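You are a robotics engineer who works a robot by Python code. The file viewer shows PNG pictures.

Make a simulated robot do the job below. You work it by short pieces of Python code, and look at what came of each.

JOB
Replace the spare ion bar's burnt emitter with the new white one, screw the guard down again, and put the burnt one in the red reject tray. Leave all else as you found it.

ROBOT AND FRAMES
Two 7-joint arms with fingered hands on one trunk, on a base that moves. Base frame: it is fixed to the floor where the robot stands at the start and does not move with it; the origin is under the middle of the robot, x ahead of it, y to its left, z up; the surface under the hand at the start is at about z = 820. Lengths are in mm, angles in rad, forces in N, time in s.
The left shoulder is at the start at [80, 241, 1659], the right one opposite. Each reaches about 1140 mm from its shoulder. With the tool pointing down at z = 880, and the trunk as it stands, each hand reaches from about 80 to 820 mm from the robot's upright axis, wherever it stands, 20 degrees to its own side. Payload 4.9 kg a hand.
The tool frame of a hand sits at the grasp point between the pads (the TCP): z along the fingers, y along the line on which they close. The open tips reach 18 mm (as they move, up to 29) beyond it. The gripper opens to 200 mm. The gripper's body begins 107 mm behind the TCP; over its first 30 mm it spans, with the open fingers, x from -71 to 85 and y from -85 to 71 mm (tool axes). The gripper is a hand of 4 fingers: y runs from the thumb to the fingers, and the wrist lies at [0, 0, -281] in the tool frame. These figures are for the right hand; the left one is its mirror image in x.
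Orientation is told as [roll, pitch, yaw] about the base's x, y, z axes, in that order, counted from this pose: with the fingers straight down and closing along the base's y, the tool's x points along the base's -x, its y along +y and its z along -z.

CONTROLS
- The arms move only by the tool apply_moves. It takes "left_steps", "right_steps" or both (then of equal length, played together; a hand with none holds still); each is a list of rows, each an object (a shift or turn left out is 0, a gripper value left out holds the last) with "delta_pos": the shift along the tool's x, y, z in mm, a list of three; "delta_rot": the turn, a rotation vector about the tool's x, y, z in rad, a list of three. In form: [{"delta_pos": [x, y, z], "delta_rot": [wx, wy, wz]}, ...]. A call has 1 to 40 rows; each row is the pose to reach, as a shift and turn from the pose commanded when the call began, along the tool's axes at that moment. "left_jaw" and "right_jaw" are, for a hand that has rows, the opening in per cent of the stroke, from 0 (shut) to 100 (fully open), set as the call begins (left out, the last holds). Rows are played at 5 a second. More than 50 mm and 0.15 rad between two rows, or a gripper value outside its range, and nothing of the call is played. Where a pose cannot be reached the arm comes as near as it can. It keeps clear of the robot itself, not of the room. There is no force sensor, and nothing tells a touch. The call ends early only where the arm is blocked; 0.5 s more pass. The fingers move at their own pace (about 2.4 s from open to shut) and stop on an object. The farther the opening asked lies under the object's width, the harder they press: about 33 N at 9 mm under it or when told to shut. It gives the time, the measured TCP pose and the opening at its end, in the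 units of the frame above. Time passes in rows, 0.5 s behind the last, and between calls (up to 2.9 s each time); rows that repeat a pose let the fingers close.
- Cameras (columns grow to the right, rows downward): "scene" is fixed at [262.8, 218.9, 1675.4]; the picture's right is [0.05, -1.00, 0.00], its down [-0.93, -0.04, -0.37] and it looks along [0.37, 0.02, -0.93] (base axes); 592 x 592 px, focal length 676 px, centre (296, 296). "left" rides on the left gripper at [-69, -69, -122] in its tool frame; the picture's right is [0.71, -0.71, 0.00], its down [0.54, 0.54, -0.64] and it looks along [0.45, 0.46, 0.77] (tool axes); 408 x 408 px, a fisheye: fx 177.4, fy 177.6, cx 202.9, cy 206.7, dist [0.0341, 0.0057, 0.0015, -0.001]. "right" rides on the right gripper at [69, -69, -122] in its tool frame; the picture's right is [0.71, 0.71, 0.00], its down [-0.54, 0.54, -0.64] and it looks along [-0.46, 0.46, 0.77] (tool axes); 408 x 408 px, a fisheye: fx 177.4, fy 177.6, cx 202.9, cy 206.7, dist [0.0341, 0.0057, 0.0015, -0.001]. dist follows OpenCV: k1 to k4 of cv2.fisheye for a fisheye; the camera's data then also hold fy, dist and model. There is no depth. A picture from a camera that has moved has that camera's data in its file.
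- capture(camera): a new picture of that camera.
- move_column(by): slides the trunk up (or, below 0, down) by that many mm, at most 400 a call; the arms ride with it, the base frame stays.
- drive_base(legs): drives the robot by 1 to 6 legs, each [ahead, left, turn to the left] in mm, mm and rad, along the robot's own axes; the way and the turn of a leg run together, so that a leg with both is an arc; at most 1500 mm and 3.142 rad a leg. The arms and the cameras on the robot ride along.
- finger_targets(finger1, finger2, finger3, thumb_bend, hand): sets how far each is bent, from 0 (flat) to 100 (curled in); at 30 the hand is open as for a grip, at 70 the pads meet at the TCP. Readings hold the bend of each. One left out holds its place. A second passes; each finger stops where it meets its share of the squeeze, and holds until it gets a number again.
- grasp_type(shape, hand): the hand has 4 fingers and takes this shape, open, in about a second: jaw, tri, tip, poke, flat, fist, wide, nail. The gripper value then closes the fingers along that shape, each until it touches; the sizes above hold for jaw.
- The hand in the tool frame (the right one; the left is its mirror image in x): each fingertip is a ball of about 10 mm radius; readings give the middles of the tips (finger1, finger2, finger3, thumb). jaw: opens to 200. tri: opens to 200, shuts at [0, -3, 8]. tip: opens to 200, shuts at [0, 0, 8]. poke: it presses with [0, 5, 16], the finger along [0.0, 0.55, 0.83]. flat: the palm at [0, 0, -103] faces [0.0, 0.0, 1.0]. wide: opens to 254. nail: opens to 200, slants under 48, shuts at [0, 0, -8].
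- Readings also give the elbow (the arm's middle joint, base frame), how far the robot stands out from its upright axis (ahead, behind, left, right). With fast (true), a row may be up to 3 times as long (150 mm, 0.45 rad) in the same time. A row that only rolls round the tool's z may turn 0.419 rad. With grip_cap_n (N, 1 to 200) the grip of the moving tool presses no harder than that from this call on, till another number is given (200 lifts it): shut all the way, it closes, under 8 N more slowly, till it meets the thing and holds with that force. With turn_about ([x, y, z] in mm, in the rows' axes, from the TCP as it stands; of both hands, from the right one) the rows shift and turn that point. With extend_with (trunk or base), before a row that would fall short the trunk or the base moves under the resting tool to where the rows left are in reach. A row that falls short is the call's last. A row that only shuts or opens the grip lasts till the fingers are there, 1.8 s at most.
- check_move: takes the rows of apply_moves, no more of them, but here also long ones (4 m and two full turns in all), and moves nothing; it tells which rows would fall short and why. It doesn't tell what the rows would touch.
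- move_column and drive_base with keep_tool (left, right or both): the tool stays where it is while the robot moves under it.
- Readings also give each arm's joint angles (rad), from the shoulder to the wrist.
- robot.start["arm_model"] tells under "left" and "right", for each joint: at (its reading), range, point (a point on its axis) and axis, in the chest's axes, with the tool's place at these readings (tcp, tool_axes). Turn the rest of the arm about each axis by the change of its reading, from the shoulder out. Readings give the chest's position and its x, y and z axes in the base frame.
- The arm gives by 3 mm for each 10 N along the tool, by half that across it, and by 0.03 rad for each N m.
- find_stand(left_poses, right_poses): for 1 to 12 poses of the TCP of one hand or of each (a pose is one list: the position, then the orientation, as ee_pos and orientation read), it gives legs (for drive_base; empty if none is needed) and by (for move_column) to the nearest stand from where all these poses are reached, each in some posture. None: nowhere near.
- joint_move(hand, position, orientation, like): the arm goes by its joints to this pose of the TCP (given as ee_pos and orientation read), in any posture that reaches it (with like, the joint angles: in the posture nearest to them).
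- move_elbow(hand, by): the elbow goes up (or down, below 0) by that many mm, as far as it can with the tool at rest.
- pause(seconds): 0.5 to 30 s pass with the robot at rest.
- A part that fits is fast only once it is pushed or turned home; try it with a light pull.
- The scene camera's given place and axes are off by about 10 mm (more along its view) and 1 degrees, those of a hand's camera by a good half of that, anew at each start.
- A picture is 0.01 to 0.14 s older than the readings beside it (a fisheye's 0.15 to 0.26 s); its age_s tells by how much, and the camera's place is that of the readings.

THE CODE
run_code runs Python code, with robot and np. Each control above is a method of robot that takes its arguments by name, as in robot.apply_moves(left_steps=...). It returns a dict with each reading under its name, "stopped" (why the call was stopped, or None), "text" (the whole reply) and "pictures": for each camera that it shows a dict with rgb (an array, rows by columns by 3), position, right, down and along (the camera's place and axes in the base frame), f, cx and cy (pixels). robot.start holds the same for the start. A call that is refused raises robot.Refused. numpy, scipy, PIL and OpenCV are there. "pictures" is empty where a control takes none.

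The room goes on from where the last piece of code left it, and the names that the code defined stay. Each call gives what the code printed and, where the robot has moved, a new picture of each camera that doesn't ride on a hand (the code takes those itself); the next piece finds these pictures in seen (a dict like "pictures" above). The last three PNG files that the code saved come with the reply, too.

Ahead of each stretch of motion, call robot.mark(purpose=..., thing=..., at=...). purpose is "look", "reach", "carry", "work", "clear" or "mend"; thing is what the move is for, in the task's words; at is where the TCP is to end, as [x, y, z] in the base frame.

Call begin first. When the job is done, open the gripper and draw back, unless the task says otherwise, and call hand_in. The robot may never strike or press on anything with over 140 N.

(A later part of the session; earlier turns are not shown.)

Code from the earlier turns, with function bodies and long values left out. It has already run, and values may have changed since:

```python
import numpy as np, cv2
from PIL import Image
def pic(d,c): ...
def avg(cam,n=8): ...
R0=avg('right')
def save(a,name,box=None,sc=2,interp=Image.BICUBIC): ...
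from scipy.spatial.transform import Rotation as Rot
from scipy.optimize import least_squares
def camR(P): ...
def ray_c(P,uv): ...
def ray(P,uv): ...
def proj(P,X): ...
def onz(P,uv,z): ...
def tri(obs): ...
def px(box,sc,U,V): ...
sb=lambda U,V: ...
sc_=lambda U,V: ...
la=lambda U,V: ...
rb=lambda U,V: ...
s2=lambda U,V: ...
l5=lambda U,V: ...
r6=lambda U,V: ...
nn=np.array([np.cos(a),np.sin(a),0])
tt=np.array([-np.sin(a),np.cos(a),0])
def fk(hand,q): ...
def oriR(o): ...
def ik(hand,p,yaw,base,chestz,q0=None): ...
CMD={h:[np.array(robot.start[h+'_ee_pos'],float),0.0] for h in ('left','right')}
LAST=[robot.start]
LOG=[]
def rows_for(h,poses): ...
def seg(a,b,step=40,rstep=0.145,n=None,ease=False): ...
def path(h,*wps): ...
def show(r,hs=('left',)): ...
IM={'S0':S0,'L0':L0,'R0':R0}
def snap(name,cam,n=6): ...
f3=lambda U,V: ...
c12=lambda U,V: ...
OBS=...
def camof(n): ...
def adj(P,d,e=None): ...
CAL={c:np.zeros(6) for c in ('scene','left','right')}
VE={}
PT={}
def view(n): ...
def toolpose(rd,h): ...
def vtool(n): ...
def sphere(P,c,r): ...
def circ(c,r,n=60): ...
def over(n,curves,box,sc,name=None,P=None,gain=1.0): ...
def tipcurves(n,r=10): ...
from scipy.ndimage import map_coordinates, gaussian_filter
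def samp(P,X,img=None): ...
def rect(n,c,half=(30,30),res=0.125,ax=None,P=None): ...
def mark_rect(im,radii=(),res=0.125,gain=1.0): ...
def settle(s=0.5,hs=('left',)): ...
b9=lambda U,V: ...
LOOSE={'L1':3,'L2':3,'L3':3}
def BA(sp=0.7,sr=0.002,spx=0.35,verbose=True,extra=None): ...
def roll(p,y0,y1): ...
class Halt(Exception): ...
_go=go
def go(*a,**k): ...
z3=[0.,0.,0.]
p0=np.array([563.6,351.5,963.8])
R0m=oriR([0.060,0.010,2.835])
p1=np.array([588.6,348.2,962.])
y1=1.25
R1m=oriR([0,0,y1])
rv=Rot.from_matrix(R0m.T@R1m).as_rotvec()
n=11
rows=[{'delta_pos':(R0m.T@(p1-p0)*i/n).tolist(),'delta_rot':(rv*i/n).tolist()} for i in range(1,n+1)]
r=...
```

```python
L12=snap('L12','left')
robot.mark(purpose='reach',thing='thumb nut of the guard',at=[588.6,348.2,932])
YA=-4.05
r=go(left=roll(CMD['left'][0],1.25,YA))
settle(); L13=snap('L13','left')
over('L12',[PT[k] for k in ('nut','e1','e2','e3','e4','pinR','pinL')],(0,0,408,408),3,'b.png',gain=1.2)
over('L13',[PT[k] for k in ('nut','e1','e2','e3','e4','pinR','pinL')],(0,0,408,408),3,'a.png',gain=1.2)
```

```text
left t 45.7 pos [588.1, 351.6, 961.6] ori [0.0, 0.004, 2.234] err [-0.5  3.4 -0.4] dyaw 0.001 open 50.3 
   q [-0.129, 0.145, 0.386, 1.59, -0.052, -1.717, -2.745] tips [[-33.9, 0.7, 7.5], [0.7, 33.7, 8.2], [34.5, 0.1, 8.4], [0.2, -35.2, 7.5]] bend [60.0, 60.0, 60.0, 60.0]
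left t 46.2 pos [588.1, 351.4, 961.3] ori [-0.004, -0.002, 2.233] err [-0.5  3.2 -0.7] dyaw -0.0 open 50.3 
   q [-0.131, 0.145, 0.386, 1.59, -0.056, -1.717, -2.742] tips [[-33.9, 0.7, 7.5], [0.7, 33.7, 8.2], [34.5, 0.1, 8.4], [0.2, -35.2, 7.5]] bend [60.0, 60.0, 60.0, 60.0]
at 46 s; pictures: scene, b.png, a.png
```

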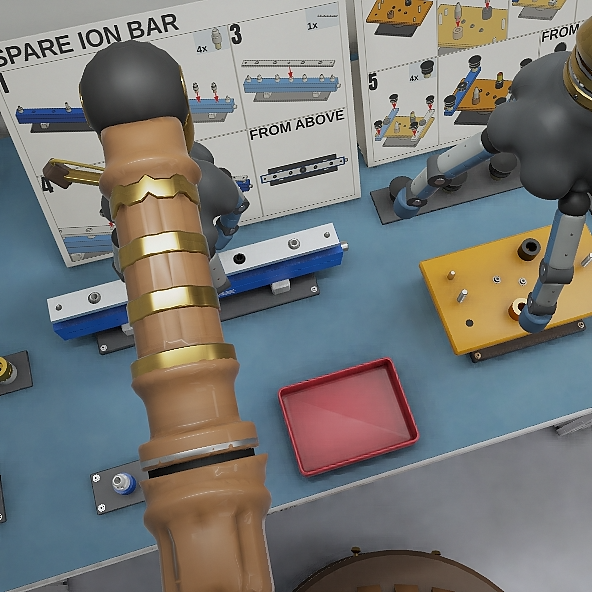

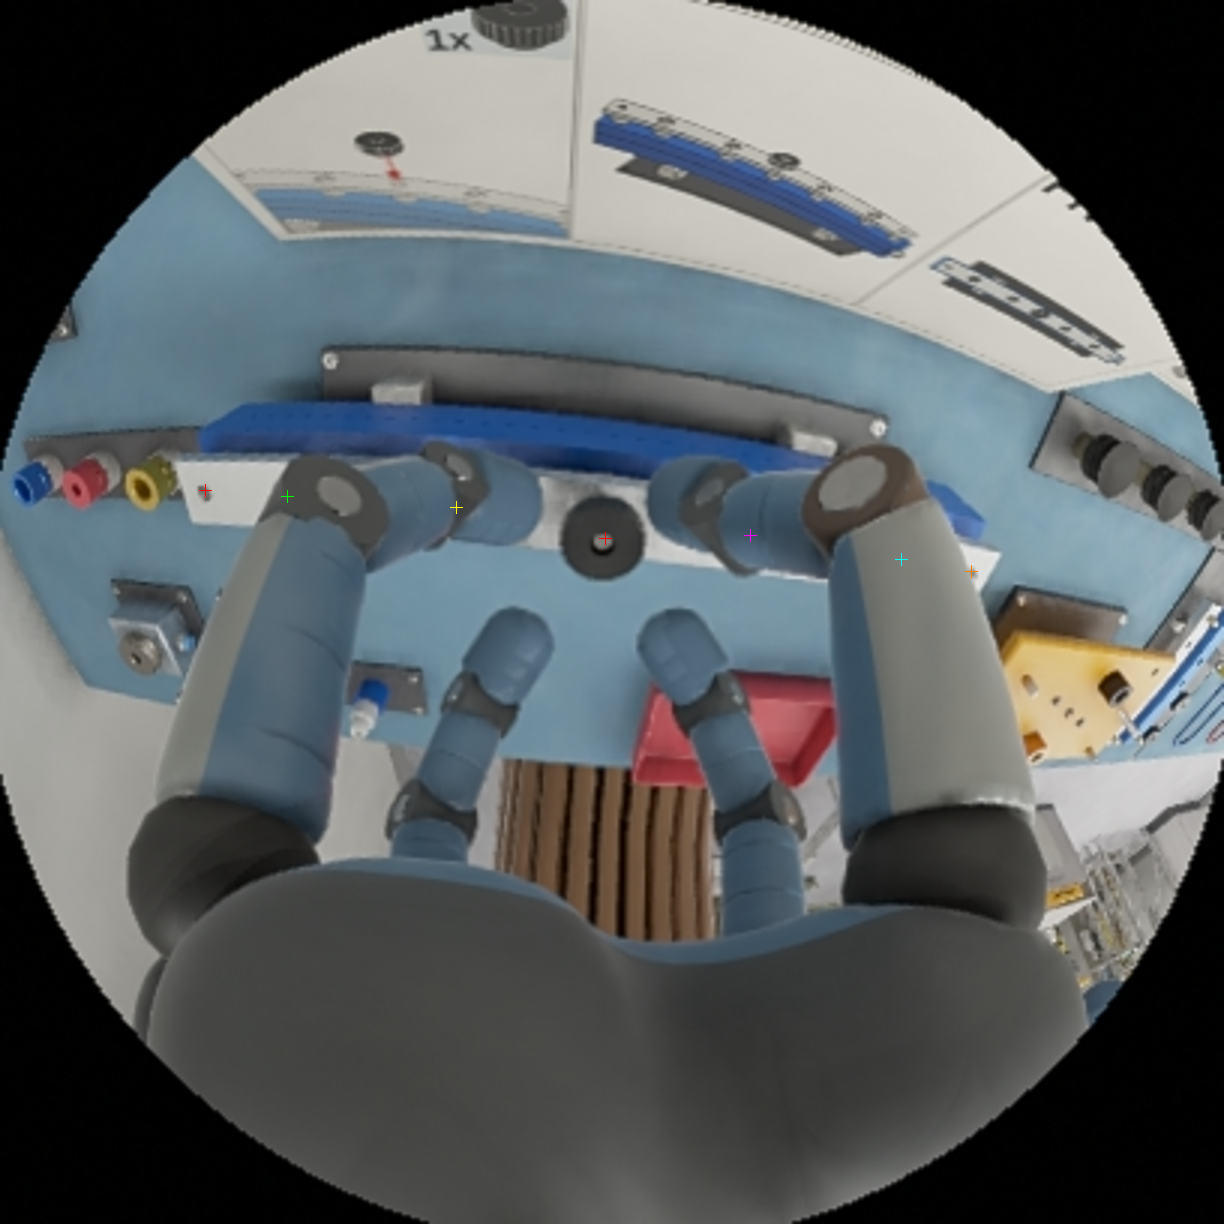

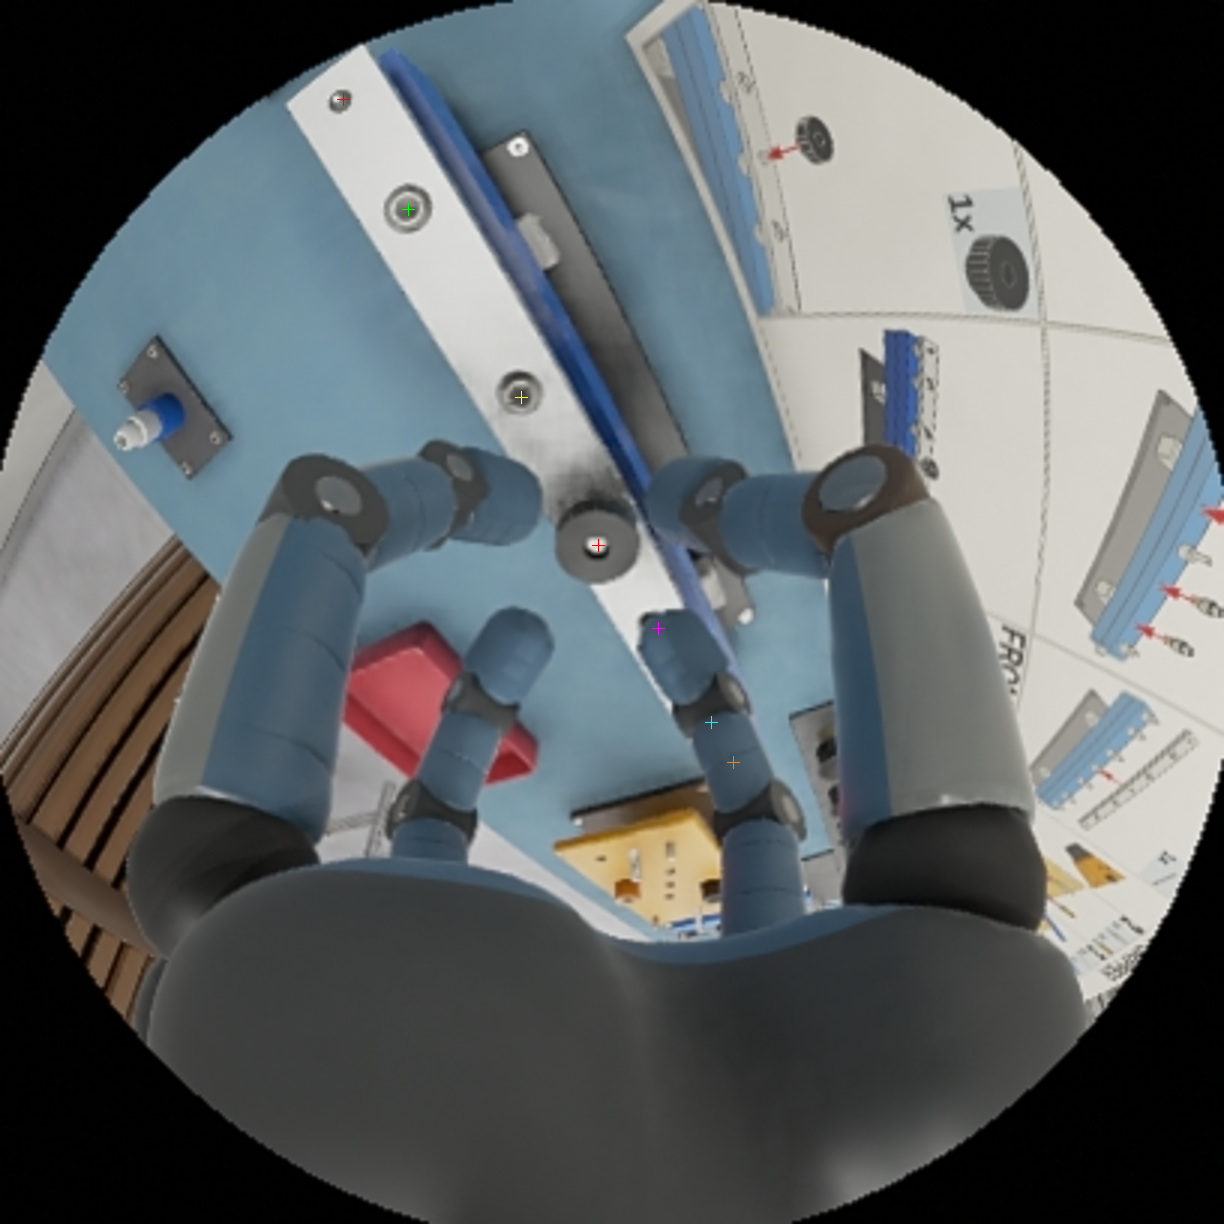

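```python
from scipy.sparse import lil_matrix
import time
# board plane
B=np.array([PT[k] for k in ('bR','bL','mid2','4','nutpic','nuticon')]); bc=B.mean(0); bn=np.linalg.svd(B-bc)[2][2]; bn*=np.sign(bn[2])
ba_=np.cross([0,0,1],bn); ba_/=np.linalg.norm(ba_); ba_*=np.sign(ba_@(-tt)); bb_=np.cross(bn,ba_); bb_*=-np.sign(bb_[2])
print('board normal',bn,(B-bc)@bn)
def gray(n):
    P=IM[n]
    if 'g' not in P: P['g']=P['rgb'].mean(2)
    return P['g']
def patch(P,g,c,ax,half,res):
    s=np.arange(-half,half+1e-6,res); U,V=np.meshgrid(s,s); X=c+U[...,None]*ax[0]+V[...,None]*ax[1]
    u=proj(P,X.reshape(-1,3)); im=map_coordinates(g,[u[:,1],u[:,0]],order=1,mode='nearest').reshape(U.shape)
    if P.get('model')=='fisheye': ok=np.hypot(u[:,0]-203.5,u[:,1]-203.5).max()<201
    else: ok=u.min()>0 and u.max()<591
    return im.astype(np.float32),ok
def mmpp(P,c,ax):
    J=np.array([proj(P,c+a)-proj(P,c) for a in ax]); s=np.linalg.svd(J)[1]; return 1/s[1]
FE={}
c0=(PT['bR']+PT['bL'])/2-bb_*150
img=rect('S0',c0,(215,150),res=1.0,ax=(ba_,bb_)).mean(2).astype(np.float32)
cs=cv2.goodFeaturesToTrack(cv2.GaussianBlur(img,(0,0),1.5),70,0.03,17,blockSize=11)[:,0]
for i,(u,v) in enumerate(cs):
    if abs(u-215)<200 and v<285 and not(u<40 and v>230): FE['_b%d'%i]=dict(ax=(ba_,bb_),half=11); PT['_b%d'%i]=c0+(u-214.5)*ba_+(v-149.5)*bb_
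for k in ('scrR','scrL','scrLf','scrRf','h1','h2','h3','h4'): FE[k]=dict(ax=(-tt,-nn),half=7)
PT['scrRf']=PT['scrR']+PT['scrLf']-PT['scrL']
for k in FE: FE[k]['ref']='S0' if k.startswith('_b') else {'scrR':'L6','scrL':'L10','scrLf':'L4','scrRf':'L13','h1':'S0','h2':'S0','h3':'S0','h4':'S0'}[k]
def match(k,n,search=4,thr=0.85):
    f=FE[k]; c=PT[k]; P=view(n); Pr=view(f['ref']); res=0.4
    if (c-P['position'])@camR(P)[:,2]<0: return None
    m=mmpp(P,c,f['ax']); mr=mmpp(Pr,c,f['ax'])
    if m>3.2: return None
    cr=c
    if f['ref'] in OBS.get(k,{}):
        o,d=ray(Pr,OBS[k][f['ref']]); nrm=np.cross(*f['ax']); cr=o+d*((c-o)@nrm)/(d@nrm)
    T,ok=patch(Pr,gray(f['ref']),cr,f['ax'],f['half'],res); I,ok2=patch(P,gray(n),c,f['ax'],f['half']+search,res)
    if not(ok and ok2): return None
    bl=0.6*max(m*(1.8 if n[0]=='R' else 1),mr)/res
    T=cv2.GaussianBlur(T,(0,0),bl); I=cv2.GaussianBlur(I,(0,0),max(0.5,np.sqrt(max(bl**2-(0.5*m*(1.8 if n[0]=='R' else 1)/res)**2+(0.5*mr/res)**2,0.2))))
    C=cv2.matchTemplate(I,T,cv2.TM_CCOEFF_NORMED); j,i=np.unravel_index(C.argmax(),C.shape)
    if C[j,i]<thr or min(i,j)==0 or i==C.shape[1]-1 or j==C.shape[0]-1: return None
    gx=(C[j,i+1]-C[j,i-1])/2; gy=(C[j+1,i]-C[j-1,i])/2
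    H=np.array([[C[j,i+1]-2*C[j,i]+C[j,i-1],(C[j+1,i+1]-C[j+1,i-1]-C[j-1,i+1]+C[j-1,i-1])/4],[0,C[j+1,i]-2*C[j,i]+C[j-1,i]]]); H[1,0]=H[0,1]
    ev=np.linalg.eigvalsh(-H)
    if ev[0]<0.08*ev[1]: return None
    dd=-np.linalg.solve(H,[gx,gy]); off=(np.array([i,j])+dd-(np.array(C.shape[::-1])-1)/2)*res
    return tuple(proj(P,c+off[0]*f['ax'][0]+off[1]*f['ax'][1]))
for k,f in FE.items():
    OBS.setdefault(k,{}); 
    if k=='scrRf': OBS[k]={}
    if f['ref'] not in OBS[k]: OBS[k][f['ref']]=tuple(proj(view(f['ref']),PT[k]))
OBS['scrR']['L6']=f3(373,195); OBS['scrL']['L10']=f3(546,80); OBS['scrRf']['L13']=f3(745,616)
VIEWS=['S0','L0','L1','L2','L3','L4','L5','L6','L7','L10','L11','L12','L13','R0']
def rematch(views):
    for n in views:
        cnt=0
        for k,f in FE.items():
            if n==f['ref']: continue
            m=match(k,n)
            if m is not None: OBS[k][n]=m; cnt+=1
            else: OBS[k].pop(n,None)
        print(n,cnt,end='; ')
rematch(VIEWS)
def BA(sp=0.8,sr=0.0025,spx=0.25,verbose=True,show_pts=None):
    names=[k for k in OBS if len(OBS[k])>1]; vs=sorted({v for k in names for v in OBS[k]}); hv=[v for v in vs if v[0]!='S']
    for k in names:
        if k not in PT: PT[k]=tri([(view(v),uv) for v,uv in OBS[k].items()])[0]
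    x0=np.r_[CAL['scene'],CAL['left'],CAL['right'],np.concatenate([VE.get(v,np.zeros(6)) for v in hv]),np.concatenate([PT[k] for k in names])]
    idx={v:[i for i,k in enumerate(names) if v in OBS[k]] for v in vs}; uv={v:np.array([OBS[names[i]][v] for i in idx[v]]) for v in vs}
    w={v:np.array([1 if names[i] in FE else 0.6 for i in idx[v]])[:,None]/(spx*(1.5 if v[0]=='R' else 1)) for v in vs}
    o0=18+6*len(hv); ci={'S':0,'L':6,'R':12}
    def unpack(x):
        CAL['scene'],CAL['left'],CAL['right']=x[:6].copy(),x[6:12].copy(),x[12:18].copy()
        for j,v in enumerate(hv): VE[v]=x[18+6*j:24+6*j].copy()
        return x[o0:].reshape(-1,3)
    pw=np.r_[[1/10]*3,[1/.017]*3,[1/5]*3,[1/.01]*3,[1/5]*3,[1/.01]*3,np.concatenate([np.r_[[1/sp/LOOSE.get(v,1)]*3,[1/sr/(1.5 if v in LOOSE else 1)]*2,1/sr/(10 if v in LOOSE else 1)] for v in hv])]
    def rv(v,X): return ((np.atleast_2d(proj(view(v),X[idx[v]]))-uv[v])*w[v]).ravel()
    x=x0.copy()
    for it in range(6):
        X=unpack(x); Js=[];rs=[]
        for v in vs:
            r0=rv(v,X); J=np.zeros((len(r0),len(x))); cols=list(range(ci[v[0]],ci[v[0]]+6))+([] if v[0]=='S' else list(range(18+6*hv.index(v),24+6*hv.index(v))))
            for c in cols:
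                xx=x.copy(); h=1e-3 if c%6<3 else 1e-6; xx[c]+=h; unpack(xx); J[:,c]=(rv(v,X)-r0)/h
            unpack(x)
            for a_ in range(3):
                XX=X.copy(); XX[:,a_]+=1e-3; d=((rv(v,XX)-r0)/1e-3).reshape(-1,2)
                for j,i in enumerate(idx[v]): J[2*j:2*j+2,o0+3*i+a_]=d[j]
            e=np.repeat(np.linalg.norm(r0.reshape(-1,2),axis=1),2); ww=1/np.sqrt(1+(e/(2 if it>1 else 5))**2)
            Js.append(J*ww[:,None]); rs.append(r0*ww)
        J=np.vstack(Js); r_=np.concatenate(rs); H=J.T@J; g=J.T@r_
        H[np.arange(o0),np.arange(o0)]+=pw**2; g[:o0]+=pw**2*x[:o0]; H[np.arange(o0,len(x)),np.arange(o0,len(x))]+=1e-4
        x=x-np.linalg.solve(H,g)
    X=unpack(x); sd=np.sqrt(np.diag(np.linalg.inv(H)))
    for k,p in zip(names,X): PT[k]=p.copy()
    if verbose:
        for i,c in enumerate(CAL): print(c,CAL[c][:3],CAL[c][3:]*1000,'sd',sd[6*i:6*i+3],sd[6*i+3:6*i+6]*1000)
        for v in vs:
            e=np.linalg.norm(np.atleast_2d(proj(view(v),X[idx[v]]))-uv[v],axis=1)
            print(v,len(e),'med',round(np.median(e),2),'bad',[(names[idx[v][i]],round(float(e[i]),1)) for i in np.where(e>1)[0]], *((VE[v][:3],VE[v][3:]*1000) if v in VE else ''))
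        for i,k in enumerate(names):
            if not k.startswith('_') and (show_pts is None or k in show_pts): print(k,PT[k],'sd',sd[o0+3*i:o0+3+3*i])
t=time.time(); BA(verbose=False); print(time.time()-t); rematch(VIEWS); print(); BA()
```

```text
board normal [-0.83 -0.27  0.49] [ 0.89 -0.39 -0.48  2.29 -0.59 -1.72]
S0 2; L0 6; L1 35; L2 24; L3 15; L4 11; L5 16; L6 15; L7 14; L10 11; L11 18; L12 15; L13 19; R0 14; 0.717698335647583
S0 2; L0 6; L1 35; L2 24; L3 15; L4 13; L5 17; L6 15; L7 14; L10 11; L11 18; L12 15; L13 19; R0 14; 
scene [3.78 9.47 8.86] [6.07 4.76 0.92] sd [2.28 2.76 3.72] [2.69 2.45 3.68]
left [3.39 3.57 1.11] [4.69 7.81 0.45] sd [0.46 2.2  2.5 ] [1.2  2.75 3.08]
right [ 0.46  2.16 -1.1 ] [ 1.4  -2.03  0.25] sd [3.27 3.37 2.95] [6.84 6.66 4.79]
L0 14 med 0.13 bad [] [-0.02  0.24 -0.37] [ 1.   -0.2  -0.56]
L1 46 med 0.08 bad [('_b34', 1.0), ('_b52', 1.1)] [-0.39  1.75 -1.62] [-1.09  1.5   1.85]
L10 12 med 0.06 bad [] [0.34 0.13 0.5 ] [ 0.65 -0.8  -0.23]
L11 18 med 0.07 bad [] [-0.14  0.38  0.46] [ 0.76 -0.84 -1.05]
L12 15 med 0.08 bad [] [ 0.41  0.08 -0.33] [1.07 1.01 0.9 ]
L13 20 med 0.04 bad [] [ 0.16 -0.37  0.38] [ 0.24 -1.15 -0.88]
L2 36 med 0.12 bad [] [0.09 0.49 0.8 ] [-0.7   2.59 10.28]
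L3 27 med 0.08 bad [] [ 1.3  -0.25 -0.1 ] [-1.62 -1.2  -1.62]
L4 22 med 0.07 bad [('mid2', 1.8)] [-0.56  0.12  0.56] [0.7  0.27 0.09]
L5 17 med 0.07 bad [] [ 0.43  0.27 -0.85] [0.53 0.35 1.62]
L6 16 med 0.05 bad [] [ 0.15 -0.58 -0.18] [-0.19 -0.24  0.02]
L7 14 med 0.06 bad [] [-0.86 -0.49 -0.05] [-1.57  0.94  0.3 ]
R0 20 med 0.17 bad [] [0.01 0.03 0.06] [-0.19  0.05 -0.1 ]
S0 71 med 0.07 bad []
pinL [533.17 506.72 912.1 ] sd [0.65 0.64 3.48]
e1 [547.33 465.86 914.87] sd [0.52 0.5  3.48]
e2 [569.97 400.14 914.85] sd [0.39 0.4  3.47]
cLfar [543.35 523.06 910.2 ] sd [0.69 0.71 3.52]
cLnear [515.02 513.21 910.8 ] sd [0.7  0.7  3.51]
nut [588.4  348.71 927.37] sd [0.42 0.45 3.44]
e3 [606.58 296.5  913.41] sd [0.76 0.64 3.54]
e4 [629.69 230.66 913.95] sd [0.91 0.84 3.51]
pinR [643.81 190.76 912.3 ] sd [0.96 0.95 3.46]
scrR [604.16 202.79 827.77] sd [0.84 0.83 3.61]
scrL [509.98 472.41 826.53] sd [0.59 0.6  3.7 ]
h1 [369.16 395.62 824.65] sd [0.9  0.93 3.56]
h4 [347.23 457.24 825.46] sd [1.03 1.08 3.68]
new [341.66 420.28 866.63] sd [1.07 1.07 3.57]
bR [749.95 141.97 824.18] sd [1.73 1.3  4.05]
bL [623.25 539.73 823.54] sd [0.86 0.99 4.01]
mid2 [771.91 298.41 944.37] sd [1.13 0.94 3.47]
4 [689.73 550.51 945.97] sd [1.86 1.37 4.58]
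nutpic [678.66 479.05 882.74] sd [0.86 0.72 3.79]
nuticon [721.2  437.86 931.27] sd [1.22 0.69 3.66]
scrLf [572.42 493.84 827.44] sd [0.61 0.6  3.71]
scrRf [665.81 225.21 826.73] sd [0.84 1.52 3.91]
at 46 s; pictures: none, as the robot has not moved
```

```python
MOUNT={'left':np.array([-69.,-69,-122]),'right':np.array([69.,-69,-122])}
RM={'left':Rot.from_matrix([toolpose(IM[n]['rd'],'left')[1].T@camR(IM[n]) for n in IM if n[0]=='L' and n not in('L8','L9')]).mean().as_matrix()}
RM['right']=np.diag([-1,1,1])@RM['left']@np.diag([-1,1,1])
print(RM['left'].T*100, (toolpose(R0['rd'],'right')[1].T@camR(R0)).T*100, RM['right'].T*100)
def vtool(n):
    h=camof(n); Q=adj(IM[n],np.zeros(6),np.r_[VE.get(n,np.zeros(6)),IM[n]['rd'][h+'_ee_pos']]); R=camR(Q)@RM[h].T
    return Q['position']-R@MOUNT[h],R
def tinfo(n):
    p,R=vtool(n); up=-R[:,2]; return f"{n} tcp {p} lean(mrad) {up[:2]*1000} yaw {np.arctan2(-R[1,0],-R[0,0]):.4f}"
def pnp(n,verbose=True):
    h=camof(n); VE.setdefault(n,np.zeros(6))
    for it in range(2):
        ob={k:match(k,n,search=5 if it==0 else 2) for k in FE if FE[k]['ref']!=n}; ob={k:v for k,v in ob.items() if v is not None}
        for k in OBS:
            if k not in FE and n in OBS[k]: ob[k]=OBS[k][n]
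        if len(ob)<3: print('few matches',n,len(ob)); break
        X=np.array([PT[k] for k in ob]); uv=np.array(list(ob.values()))
        def f(e):
            VE[n]=e; return np.r_[((proj(view(n),X)-uv)/0.15).ravel(),e[:3]/0.9,e[3:]/0.003]
        s=least_squares(f,VE[n],loss='soft_l1',f_scale=2,x_scale=[1,1,1,.003,.003,.003]); VE[n]=s.x
    if len(ob)>=3:
        for k,v in ob.items(): OBS[k][n]=v
        sd=np.sqrt(np.diag(np.linalg.inv(s.jac.T@s.jac)))
        if verbose: print(tinfo(n),'| cmd diff',vtool(n)[0]-CMD[h][0],'n',len(ob),'sd',sd[:3])
for n in ('L4','L5','L6','L7','L10','L11','L12','L13'): print(tinfo(n))
c=PT['nut']
rowsI=[]
for z in (927.5,929,930.5):
    rowsI.append(np.hstack([mark_rect(rect(n,[c[0],c[1],z],(20,20)),(14.6,4),gain=1.6) for n in ('L4','L7','L11','L12','L13')]))
Image.fromarray(np.vstack(rowsI)).save('a.png')
```

```text
[[ 70.69 -70.74  -0.03]
 [ 54.14  54.13 -64.33]
 [ 45.52  45.46  76.56]] [[ 70.9   70.53  -0.13]
 [-53.97  54.13 -64.47]
 [-45.4   45.78  76.44]] [[ 70.69  70.74   0.03]
 [-54.14  54.13 -64.33]
 [-45.52  45.46  76.56]]
L4 tcp [588.15 347.6  932.34] lean(mrad) [1.42 1.94] yaw 2.0808
L5 tcp [588.55 347.99 930.1 ] lean(mrad) [1.59 1.78] yaw 2.0824
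L6 tcp [587.22 352.67 931.66] lean(mrad) [ 2.1  -3.92] yaw -1.2956
L7 tcp [587.59 344.93 932.23] lean(mrad) [-3.2  -0.31] yaw 1.5012
L10 tcp [586.12 340.23 933.98] lean(mrad) [-42.8   60.84] yaw 2.7717
L11 tcp [564.68 351.7  962.99] lean(mrad) [ 9.23 59.88] yaw 2.8337
L12 tcp [587.85 351.38 960.7 ] lean(mrad) [-1.89  0.83] yaw 1.2491
L13 tcp [588.13 350.38 960.31] lean(mrad) [-3.72 -2.75] yaw 2.2336
at 46 s; pictures: a.png
```

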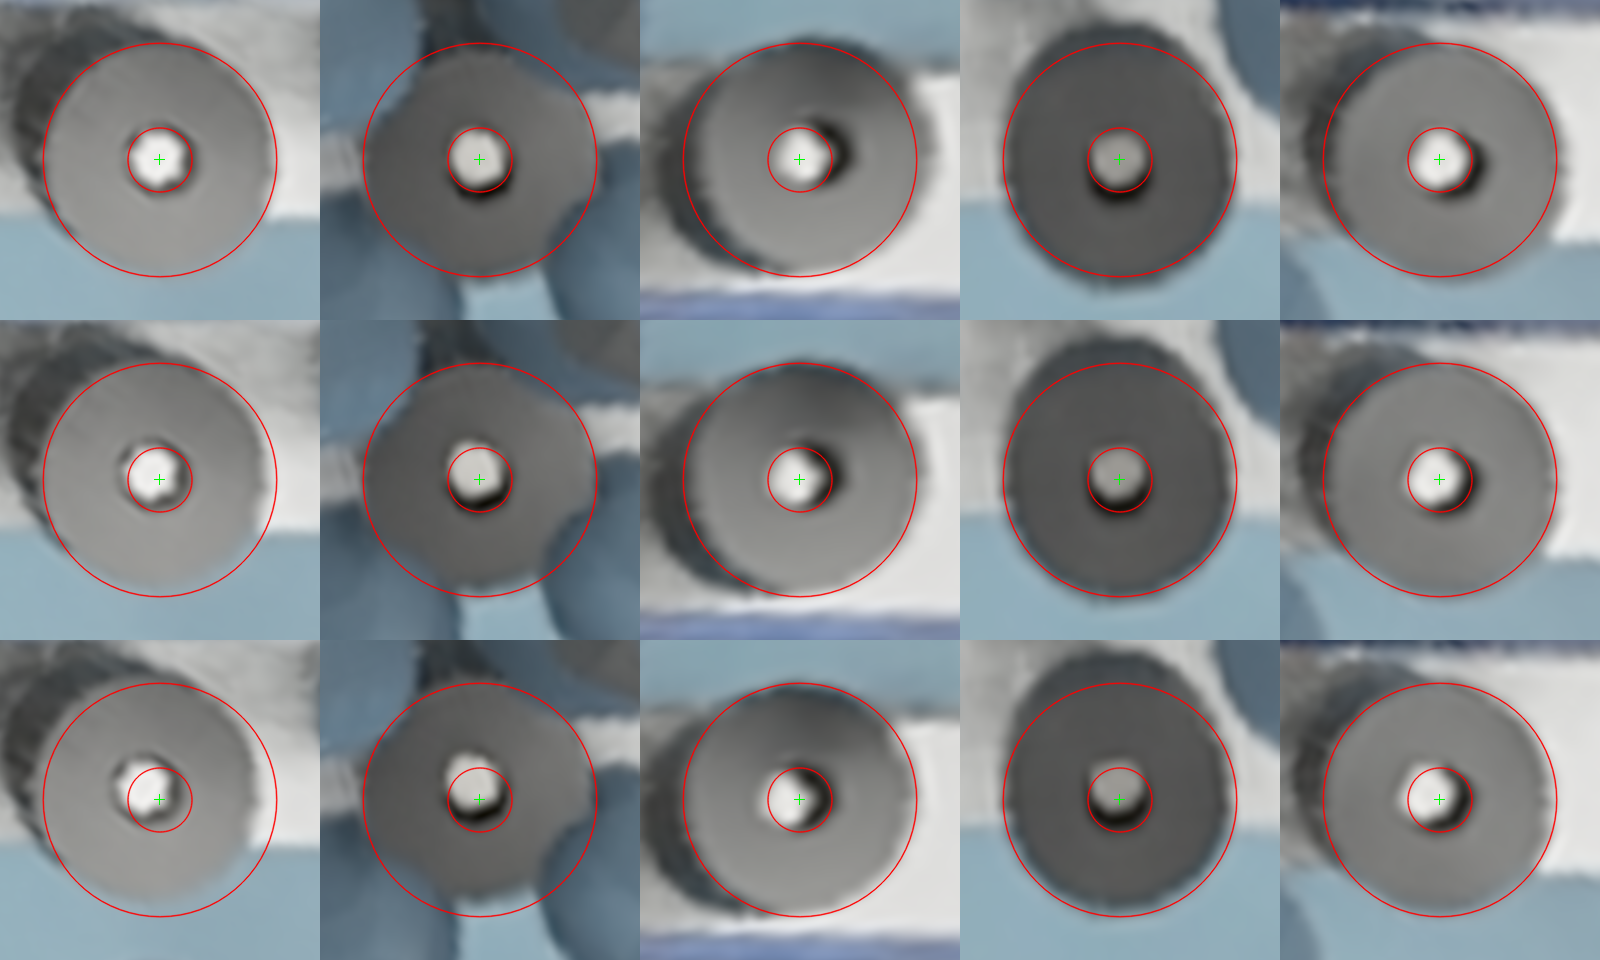

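```python
CMD['left'][0]=np.array([588.0,350.9,960.5])
pn=np.array([588.5,348.5,933.5])
r=go(left=[(pn+[0,0,10],YA),(pn,YA)],quiet=True)
r=go(left=[(pn,YA)]*3,left_jaw=8,grip_cap_n=15)
L14=snap('L14','left'); pnp('L14')
robot.mark(purpose='work',thing='thumb nut of the guard',at=(pn+[0,0,3]).tolist())
r=go(left=[(pn+[0,0,1.5],YA),(pn+[0,0,3],YA)])
settle(); L15=snap('L15','left'); pnp('L15')
Image.fromarray(np.hstack([over(n,[PT['nut']],(155,150,245,240),8,gain=1.5) for n in ('L14','L15')])).save('b.png')
```

```text
left t 49.8 pos [587.5, 348.2, 933.0] ori [-0.002, -0.002, 2.233] err [-1.  -0.3 -0.5] dyaw -0.0 open 30.1 
   q [-0.129, 0.14, 0.379, 1.529, -0.052, -1.653, -2.731] tips [[-22.9, 0.1, 7.6], [0.0, 21.0, 6.0], [22.3, -0.2, 6.4], [0.1, -23.1, 6.9]] bend [66.0, 66.0, 66.0, 64.0]
L14 tcp [587.66 347.64 932.67] lean(mrad) [-1.01 -0.83] yaw 2.2330 | cmd diff [-0.84 -0.86 -0.83] n 16 sd [0.08 0.12 0.12]
left t 50.5 pos [586.9, 348.6, 932.9] ori [-0.002, -0.002, 2.233] err [-1.6  0.1 -3.6] dyaw -0.0 open 30.2 
   q [-0.129, 0.14, 0.379, 1.532, -0.052, -1.656, -2.731] tips [[-21.8, 2.0, 7.0], [0.0, 21.0, 6.0], [22.3, -0.2, 6.4], [0.0, -22.7, 7.6]] bend [66.0, 66.0, 66.0, 64.0]
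left t 51.0 pos [586.9, 348.5, 932.9] ori [-0.002, -0.002, 2.233] err [-1.6  0.  -3.6] dyaw -0.0 open 30.2 
   q [-0.131, 0.138, 0.379, 1.532, -0.052, -1.656, -2.731] tips [[-21.4, 0.1, 6.8], [0.0, 21.0, 6.0], [22.3, -0.2, 6.4], [0.0, -22.7, 7.6]] bend [66.0, 66.0, 66.0, 64.0]
L15 tcp [587.6  347.75 933.51] lean(mrad) [ 0.28 -0.67] yaw 2.2332 | cmd diff [-0.9  -0.75 -2.99] n 16 sd [0.08 0.12 0.13]
at 51 s; pictures: scene, b.png
```

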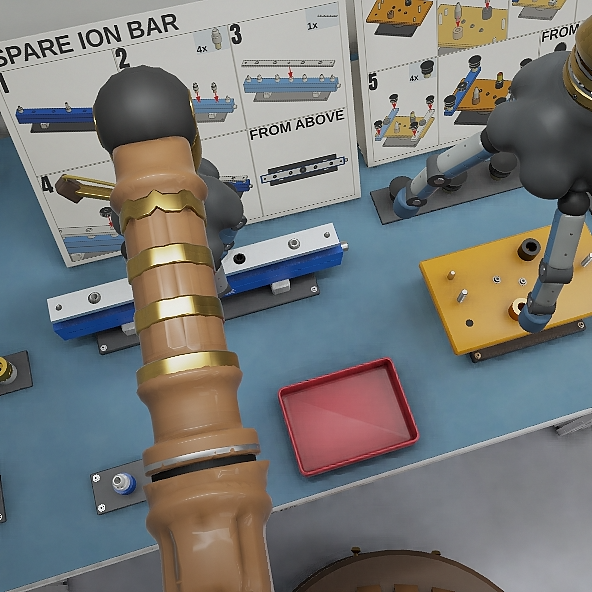

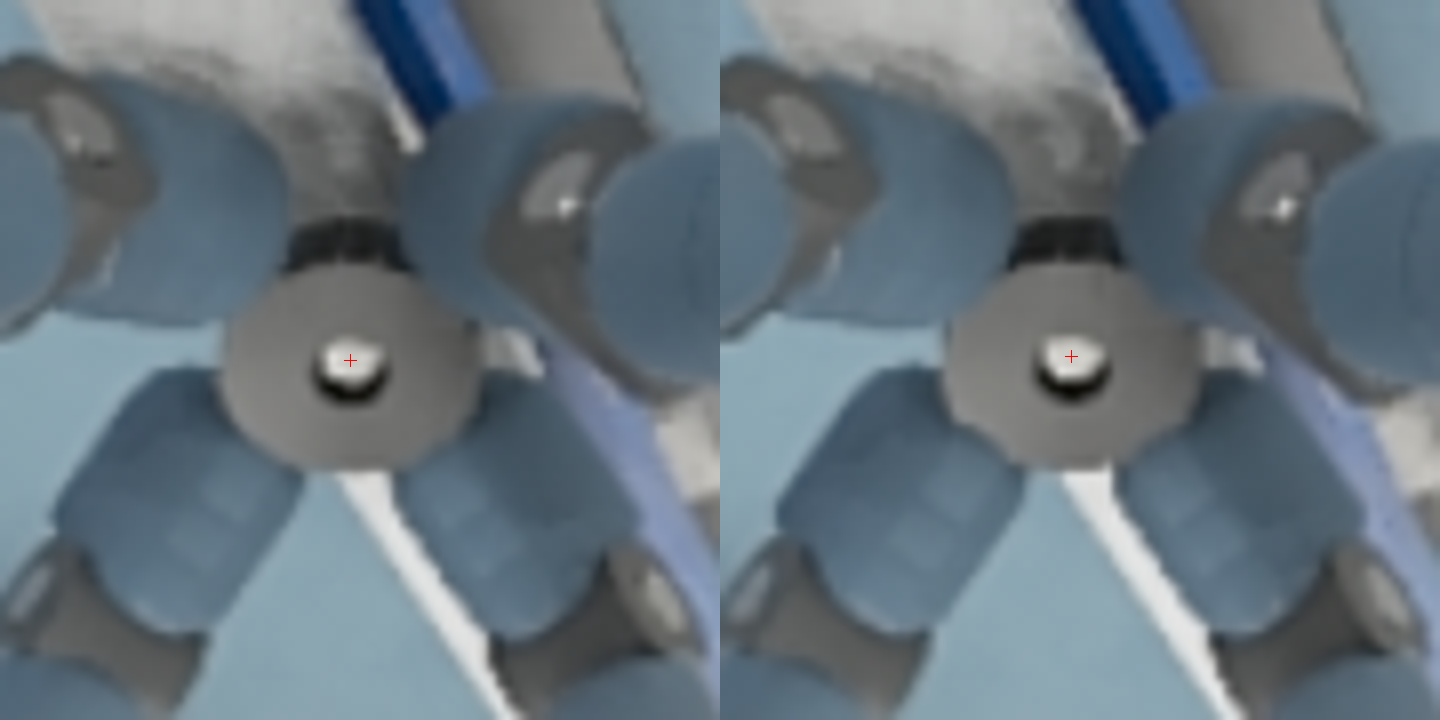

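```python
YB=1.55
p=pn+[0,0,2.2]
r=go(left=[(p,YA+0.1)]+roll(p,YA+0.1,YB-0.1)+[(pn+[0,0,3.5],YB),(pn+[0,0,4.8],YB)])
settle(); L16=snap('L16','left'); pnp('L16')
Image.fromarray(np.hstack([over(n,[PT['nut']],(155,150,245,240),8,gain=1.5) for n in ('L15','L16')])).save('b.png')
```

```text
left t 54.9 pos [586.7, 347.9, 935.2] ori [-0.002, 0.006, 1.558] err [-1.8 -0.6 -3.1] dyaw 0.008 open 29.4 
   q [-0.677, 0.232, 1.07, 1.536, -0.199, -1.644, 2.728] tips [[-20.4, -1.3, 7.1], [-0.8, 20.6, 7.4], [21.0, -0.9, 7.5], [0.0, -22.7, 7.6]] bend [66.0, 66.0, 66.0, 64.0]
left t 55.4 pos [586.7, 347.8, 935.2] ori [-0.002, 0.004, 1.558] err [-1.8 -0.7 -3.1] dyaw 0.008 open 29.4 
   q [-0.679, 0.232, 1.07, 1.536, -0.199, -1.642, 2.728] tips [[-20.4, -1.3, 7.1], [-0.8, 20.6, 7.4], [21.0, -0.9, 7.5], [0.0, -22.7, 7.6]] bend [66.0, 66.0, 66.0, 64.0]
L16 tcp [587.2  348.4  935.01] lean(mrad) [-3.42  5.2 ] yaw 1.5563 | cmd diff [-1.3  -0.1  -3.29] n 12 sd [0.13 0.14 0.22]
at 55 s; pictures: scene, b.png
```

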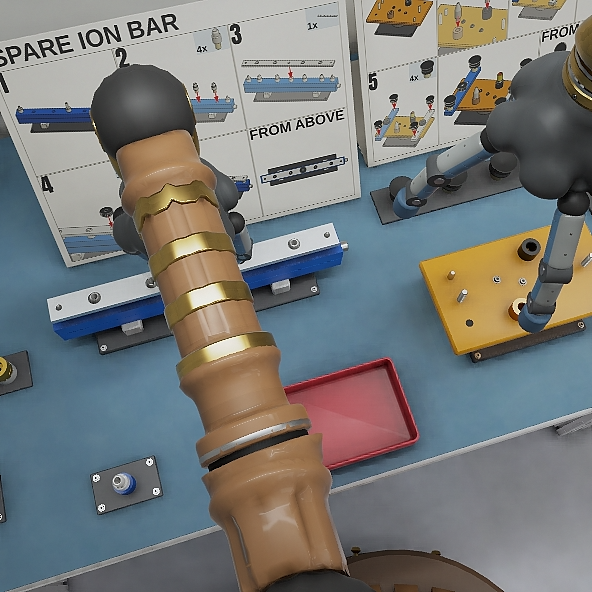

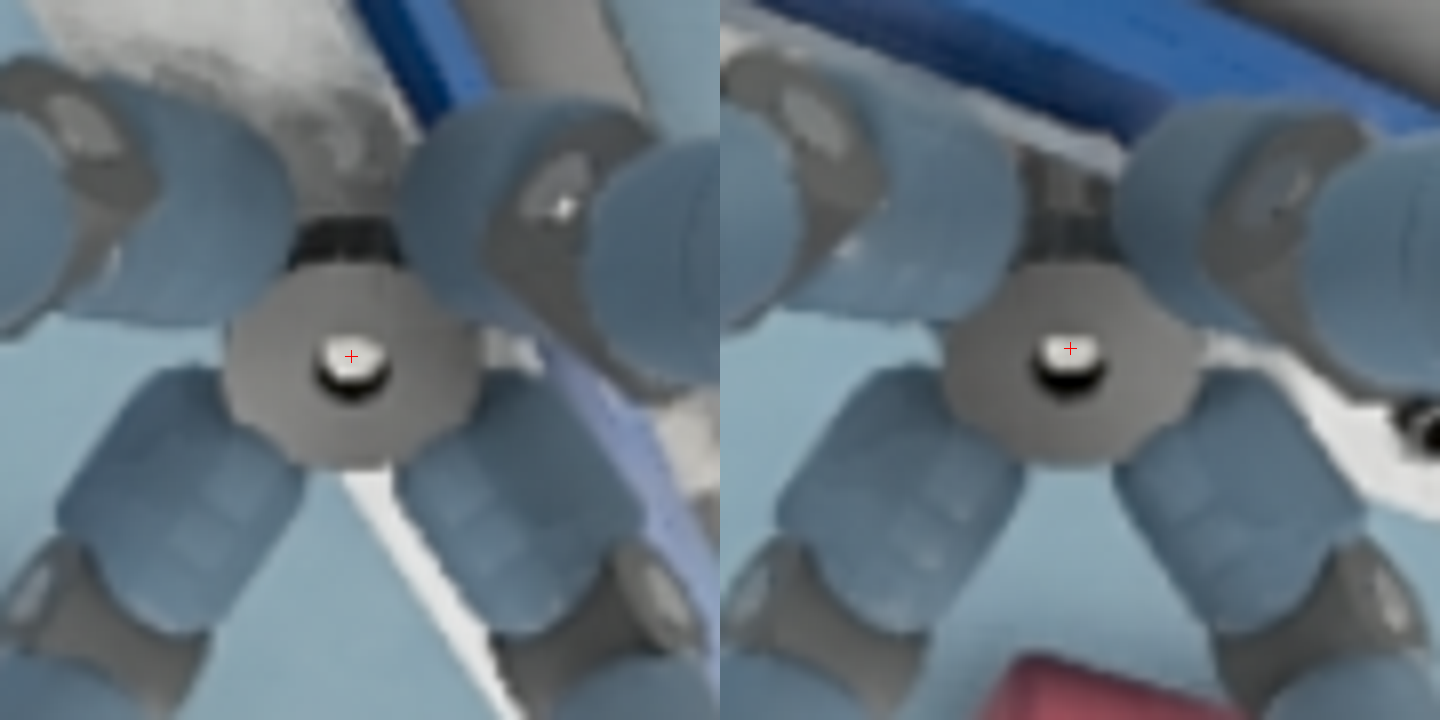

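```python
cnt=[16]
def look(h='left',do_settle=True,verbose=True):
    if do_settle:
        r=robot.pause(seconds=0.5); LAST[0]=r
    cnt[0]+=1; n=('L' if h=='left' else 'R')+str(cnt[0]); snap(n,h); pnp(n,verbose); return n
def unscrew_stroke(zg):
    xy=pn[:2]; P=lambda z:np.r_[xy,z]
    zr=max(CMD['left'][0][2],938.)
    go(left=[(P(zr),YB)]+roll(P(zr),YB,YA)+[(P(zg),YA)],left_jaw=23,quiet=True)
    print('rewound tips',LAST[0]['left_fingertips'],LAST[0]['left_joint angles'])
    go(left=[(P(zg),YA)]*2,left_jaw=8,quiet=True)
    go(left=[(P(zg+1.5),YA+0.1)]+roll(P(zg+1.5),YA+0.1,YB-0.1)+[(P(zg+3.3),YB),(P(zg+4.8),YB)])
    return look()
robot.mark(purpose='work',thing='thumb nut of the guard',at=[588.5,348.5,939.5])
zg=934.7
n=unscrew_stroke(zg)
Image.fromarray(np.hstack([over(k,[PT['nut']],(155,150,245,240),8,gain=1.5) for k in ('L16',n)])).save('b.png')
```

```text
rewound tips [[-33.1, -0.3, 7.0], [0.1, 31.8, 8.5], [31.4, 0.1, 8.4], [-0.2, -32.6, 7.9]] [-0.087, 0.141, 0.335, 1.524, -0.04, -1.653, -2.728]
left t 67.3 pos [587.8, 348.1, 935.9] ori [0.001, -0.001, 1.555] err [-0.7 -0.4 -3.6] dyaw 0.005 open 27.0 
   q [-0.668, 0.232, 1.056, 1.532, -0.202, -1.644, 2.73] tips [[-20.7, 1.0, 6.9], [0.0, 20.4, 7.6], [20.8, -0.6, 8.6], [-0.1, -21.5, 7.6]] bend [66.0, 66.0, 66.0, 64.0]
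L17 tcp [588.18 348.17 935.8 ] lean(mrad) [-0.67  0.97] yaw 1.5534 | cmd diff [-0.32 -0.33 -3.7 ] n 12 sd [0.13 0.14 0.22]
at 68 s; pictures: scene, b.png
```

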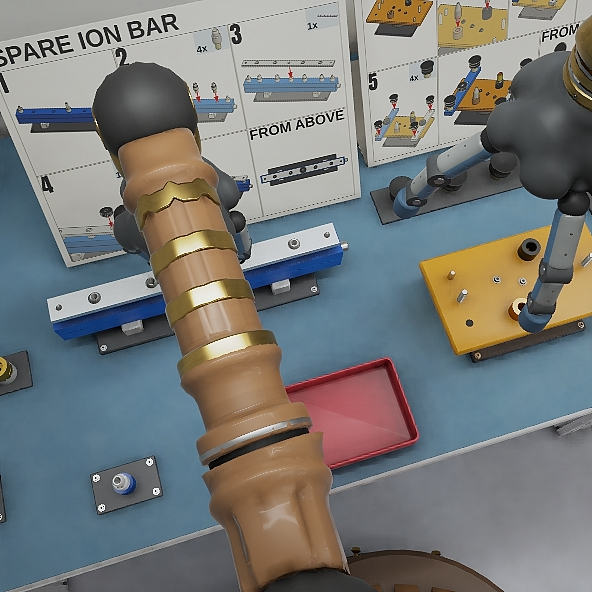

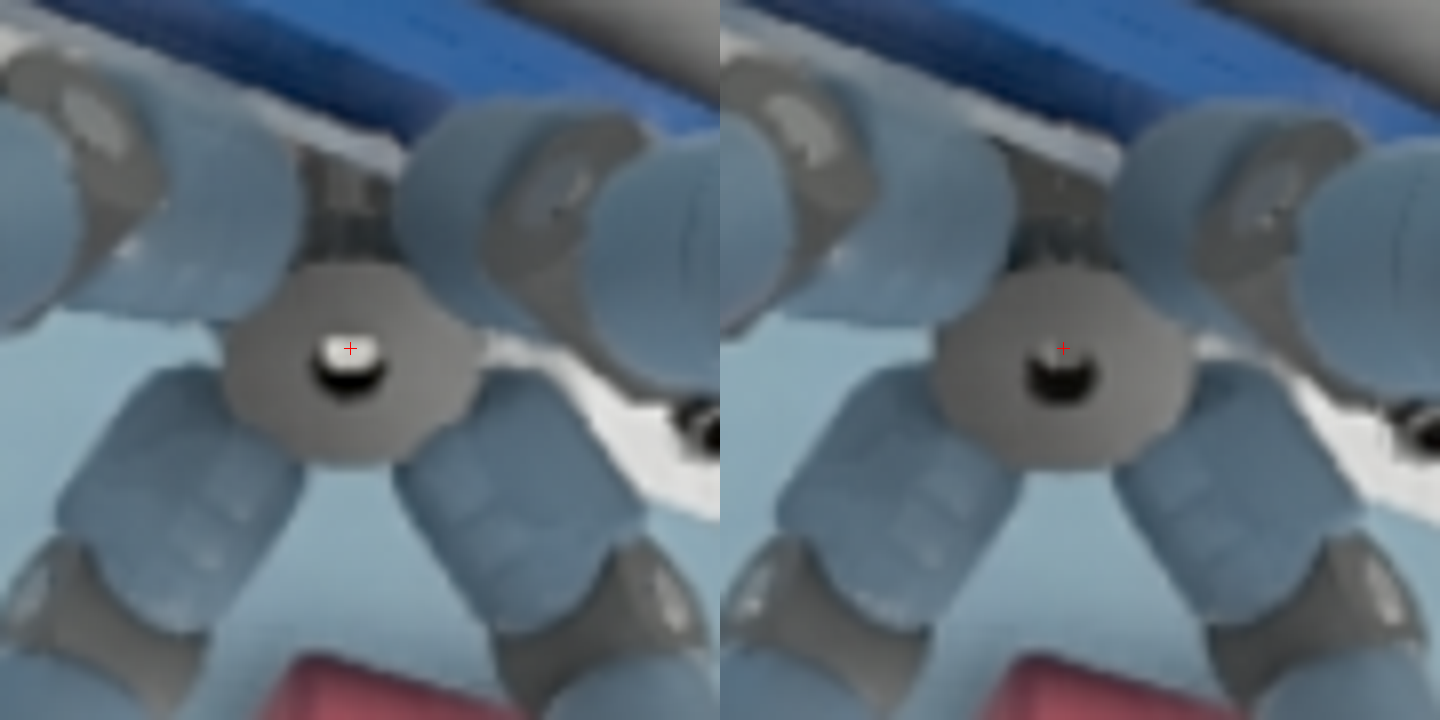

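```python
names=[]
for i in range(3):
    zg+=1.25
    robot.mark(purpose='work',thing='thumb nut of the guard',at=[588.5,348.5,zg+4.8])
    n=unscrew_stroke(zg); names.append(n)
    if vtool(n)[0][2]-CMD['left'][0][2]>-2.2: print('free?'); break
Image.fromarray(np.hstack([over(k,[PT['nut']],(160,155,240,235),7,gain=1.5) for k in names])).save('b.png')
```

```text
rewound tips [[-32.8, 0.4, 8.8], [0.0, 32.4, 7.8], [32.4, -0.6, 7.9], [-0.1, -31.2, 8.8]] [-0.086, 0.145, 0.33, 1.527, -0.047, -1.662, -2.73]
left t 79.0 pos [588.9, 348.0, 942.0] ori [0.0, 0.003, 1.552] err [ 0.4  -0.5   1.25] dyaw 0.002 open 27.5 
   q [-0.656, 0.236, 1.047, 1.541, -0.201, -1.655, 2.724] tips [[-21.9, 0.0, 6.8], [1.0, 21.7, 7.0], [20.5, -0.4, 6.8], [-0.2, -20.4, 6.8]] bend [66.0, 66.0, 66.0, 64.0]
L18 tcp [589.02 348.1  941.9 ] lean(mrad) [-2.31  4.38] yaw 1.5509 | cmd diff [ 0.52 -0.4   1.15] n 12 sd [0.14 0.15 0.22]
free?
at 80 s; pictures: scene, b.png
```

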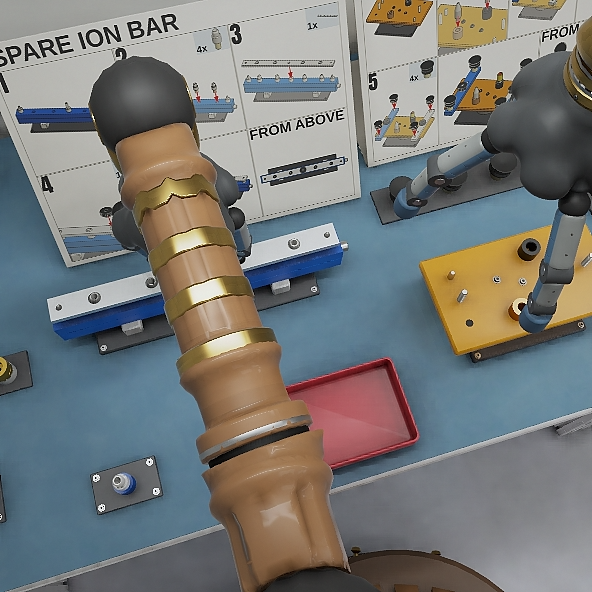

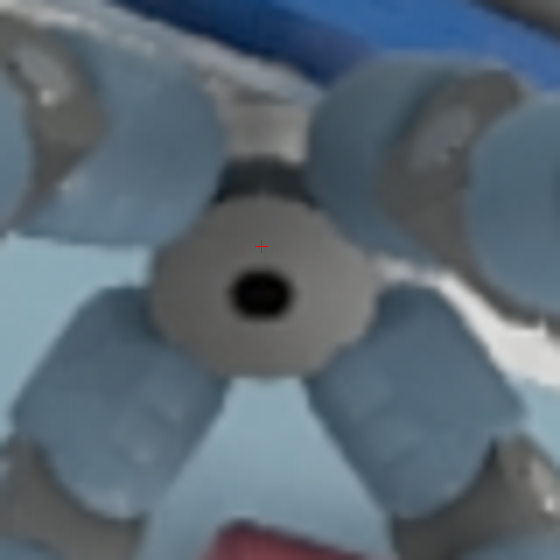

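```python
a=0.3368; nn=np.array([np.cos(a),np.sin(a),0]); tt=np.array([-np.sin(a),np.cos(a),0])
YE=a-3*np.pi/4; YG=a-np.pi/4
NUTSPOT=np.array([425.,515.])
robot.mark(purpose='carry',thing='thumb nut of the guard',at=[425,515,841])
lp=path('left',([588.5,348.5,955],YB,dict(step=8)),([585,352,972],YB-0.1),([520,410,965],0.75),([450,485,925],-0.05),([425,515,875],-0.6),([425,515,853],-0.6,dict(step=12)))
CMD['right']=[np.array([587.4,7.5,1098.2]),0.003]
rp=path('right',([600,10,1030],YG-0.35,dict(n=len(lp)-4)))
r=go(left=lp,right=rp,right_jaw=36)
n=look(); nr=look('right',False)
over(n,[np.r_[NUTSPOT,822]],(0,0,408,408),3,'a.png',gain=1.2)
```

```text
left t 84.6 pos [427.3, 515.1, 854.7] ori [-0.004, -0.001, -0.596] err [2.3 0.1 1.7] dyaw 0.004 open 27.2 
   q [-0.504, -0.052, 1.114, 1.511, 0.051, -1.491, 0.36] tips [[-21.9, 0.0, 6.8], [-0.3, 21.5, 7.5], [21.3, -0.5, 7.0], [-0.2, -20.4, 6.8]] bend [66.0, 66.0, 66.0, 65.0]
right t 84.6 pos [598.6, 9.0, 1031.8] ori [-0.005, 0.0, -0.796] err [-1.4 -1.   1.8] dyaw 0.003 open 72.7 
   q [-0.344, 0.283, -0.129, 1.566, 0.037, -1.847, -0.291] tips [[45.7, -0.4, 8.4], [-0.6, 44.9, 7.7], [-46.4, 0.2, 8.4], [0.2, -45.7, 7.8]] bend [56.0, 56.0, 56.0, 55.0]
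L19 tcp [427.41 514.28 853.81] lean(mrad) [2.83 2.64] yaw -0.5964 | cmd diff [ 2.41 -0.72  0.81] n 3 sd [0.2  0.15 0.28]
R20 tcp [ 598.21   11.37 1029.84] lean(mrad) [3.28 5.24] yaw -0.7959 | cmd diff [-1.79  1.37 -0.16] n 16 sd [0.56 0.41 0.67]
at 85 s; pictures: scene, a.png
```

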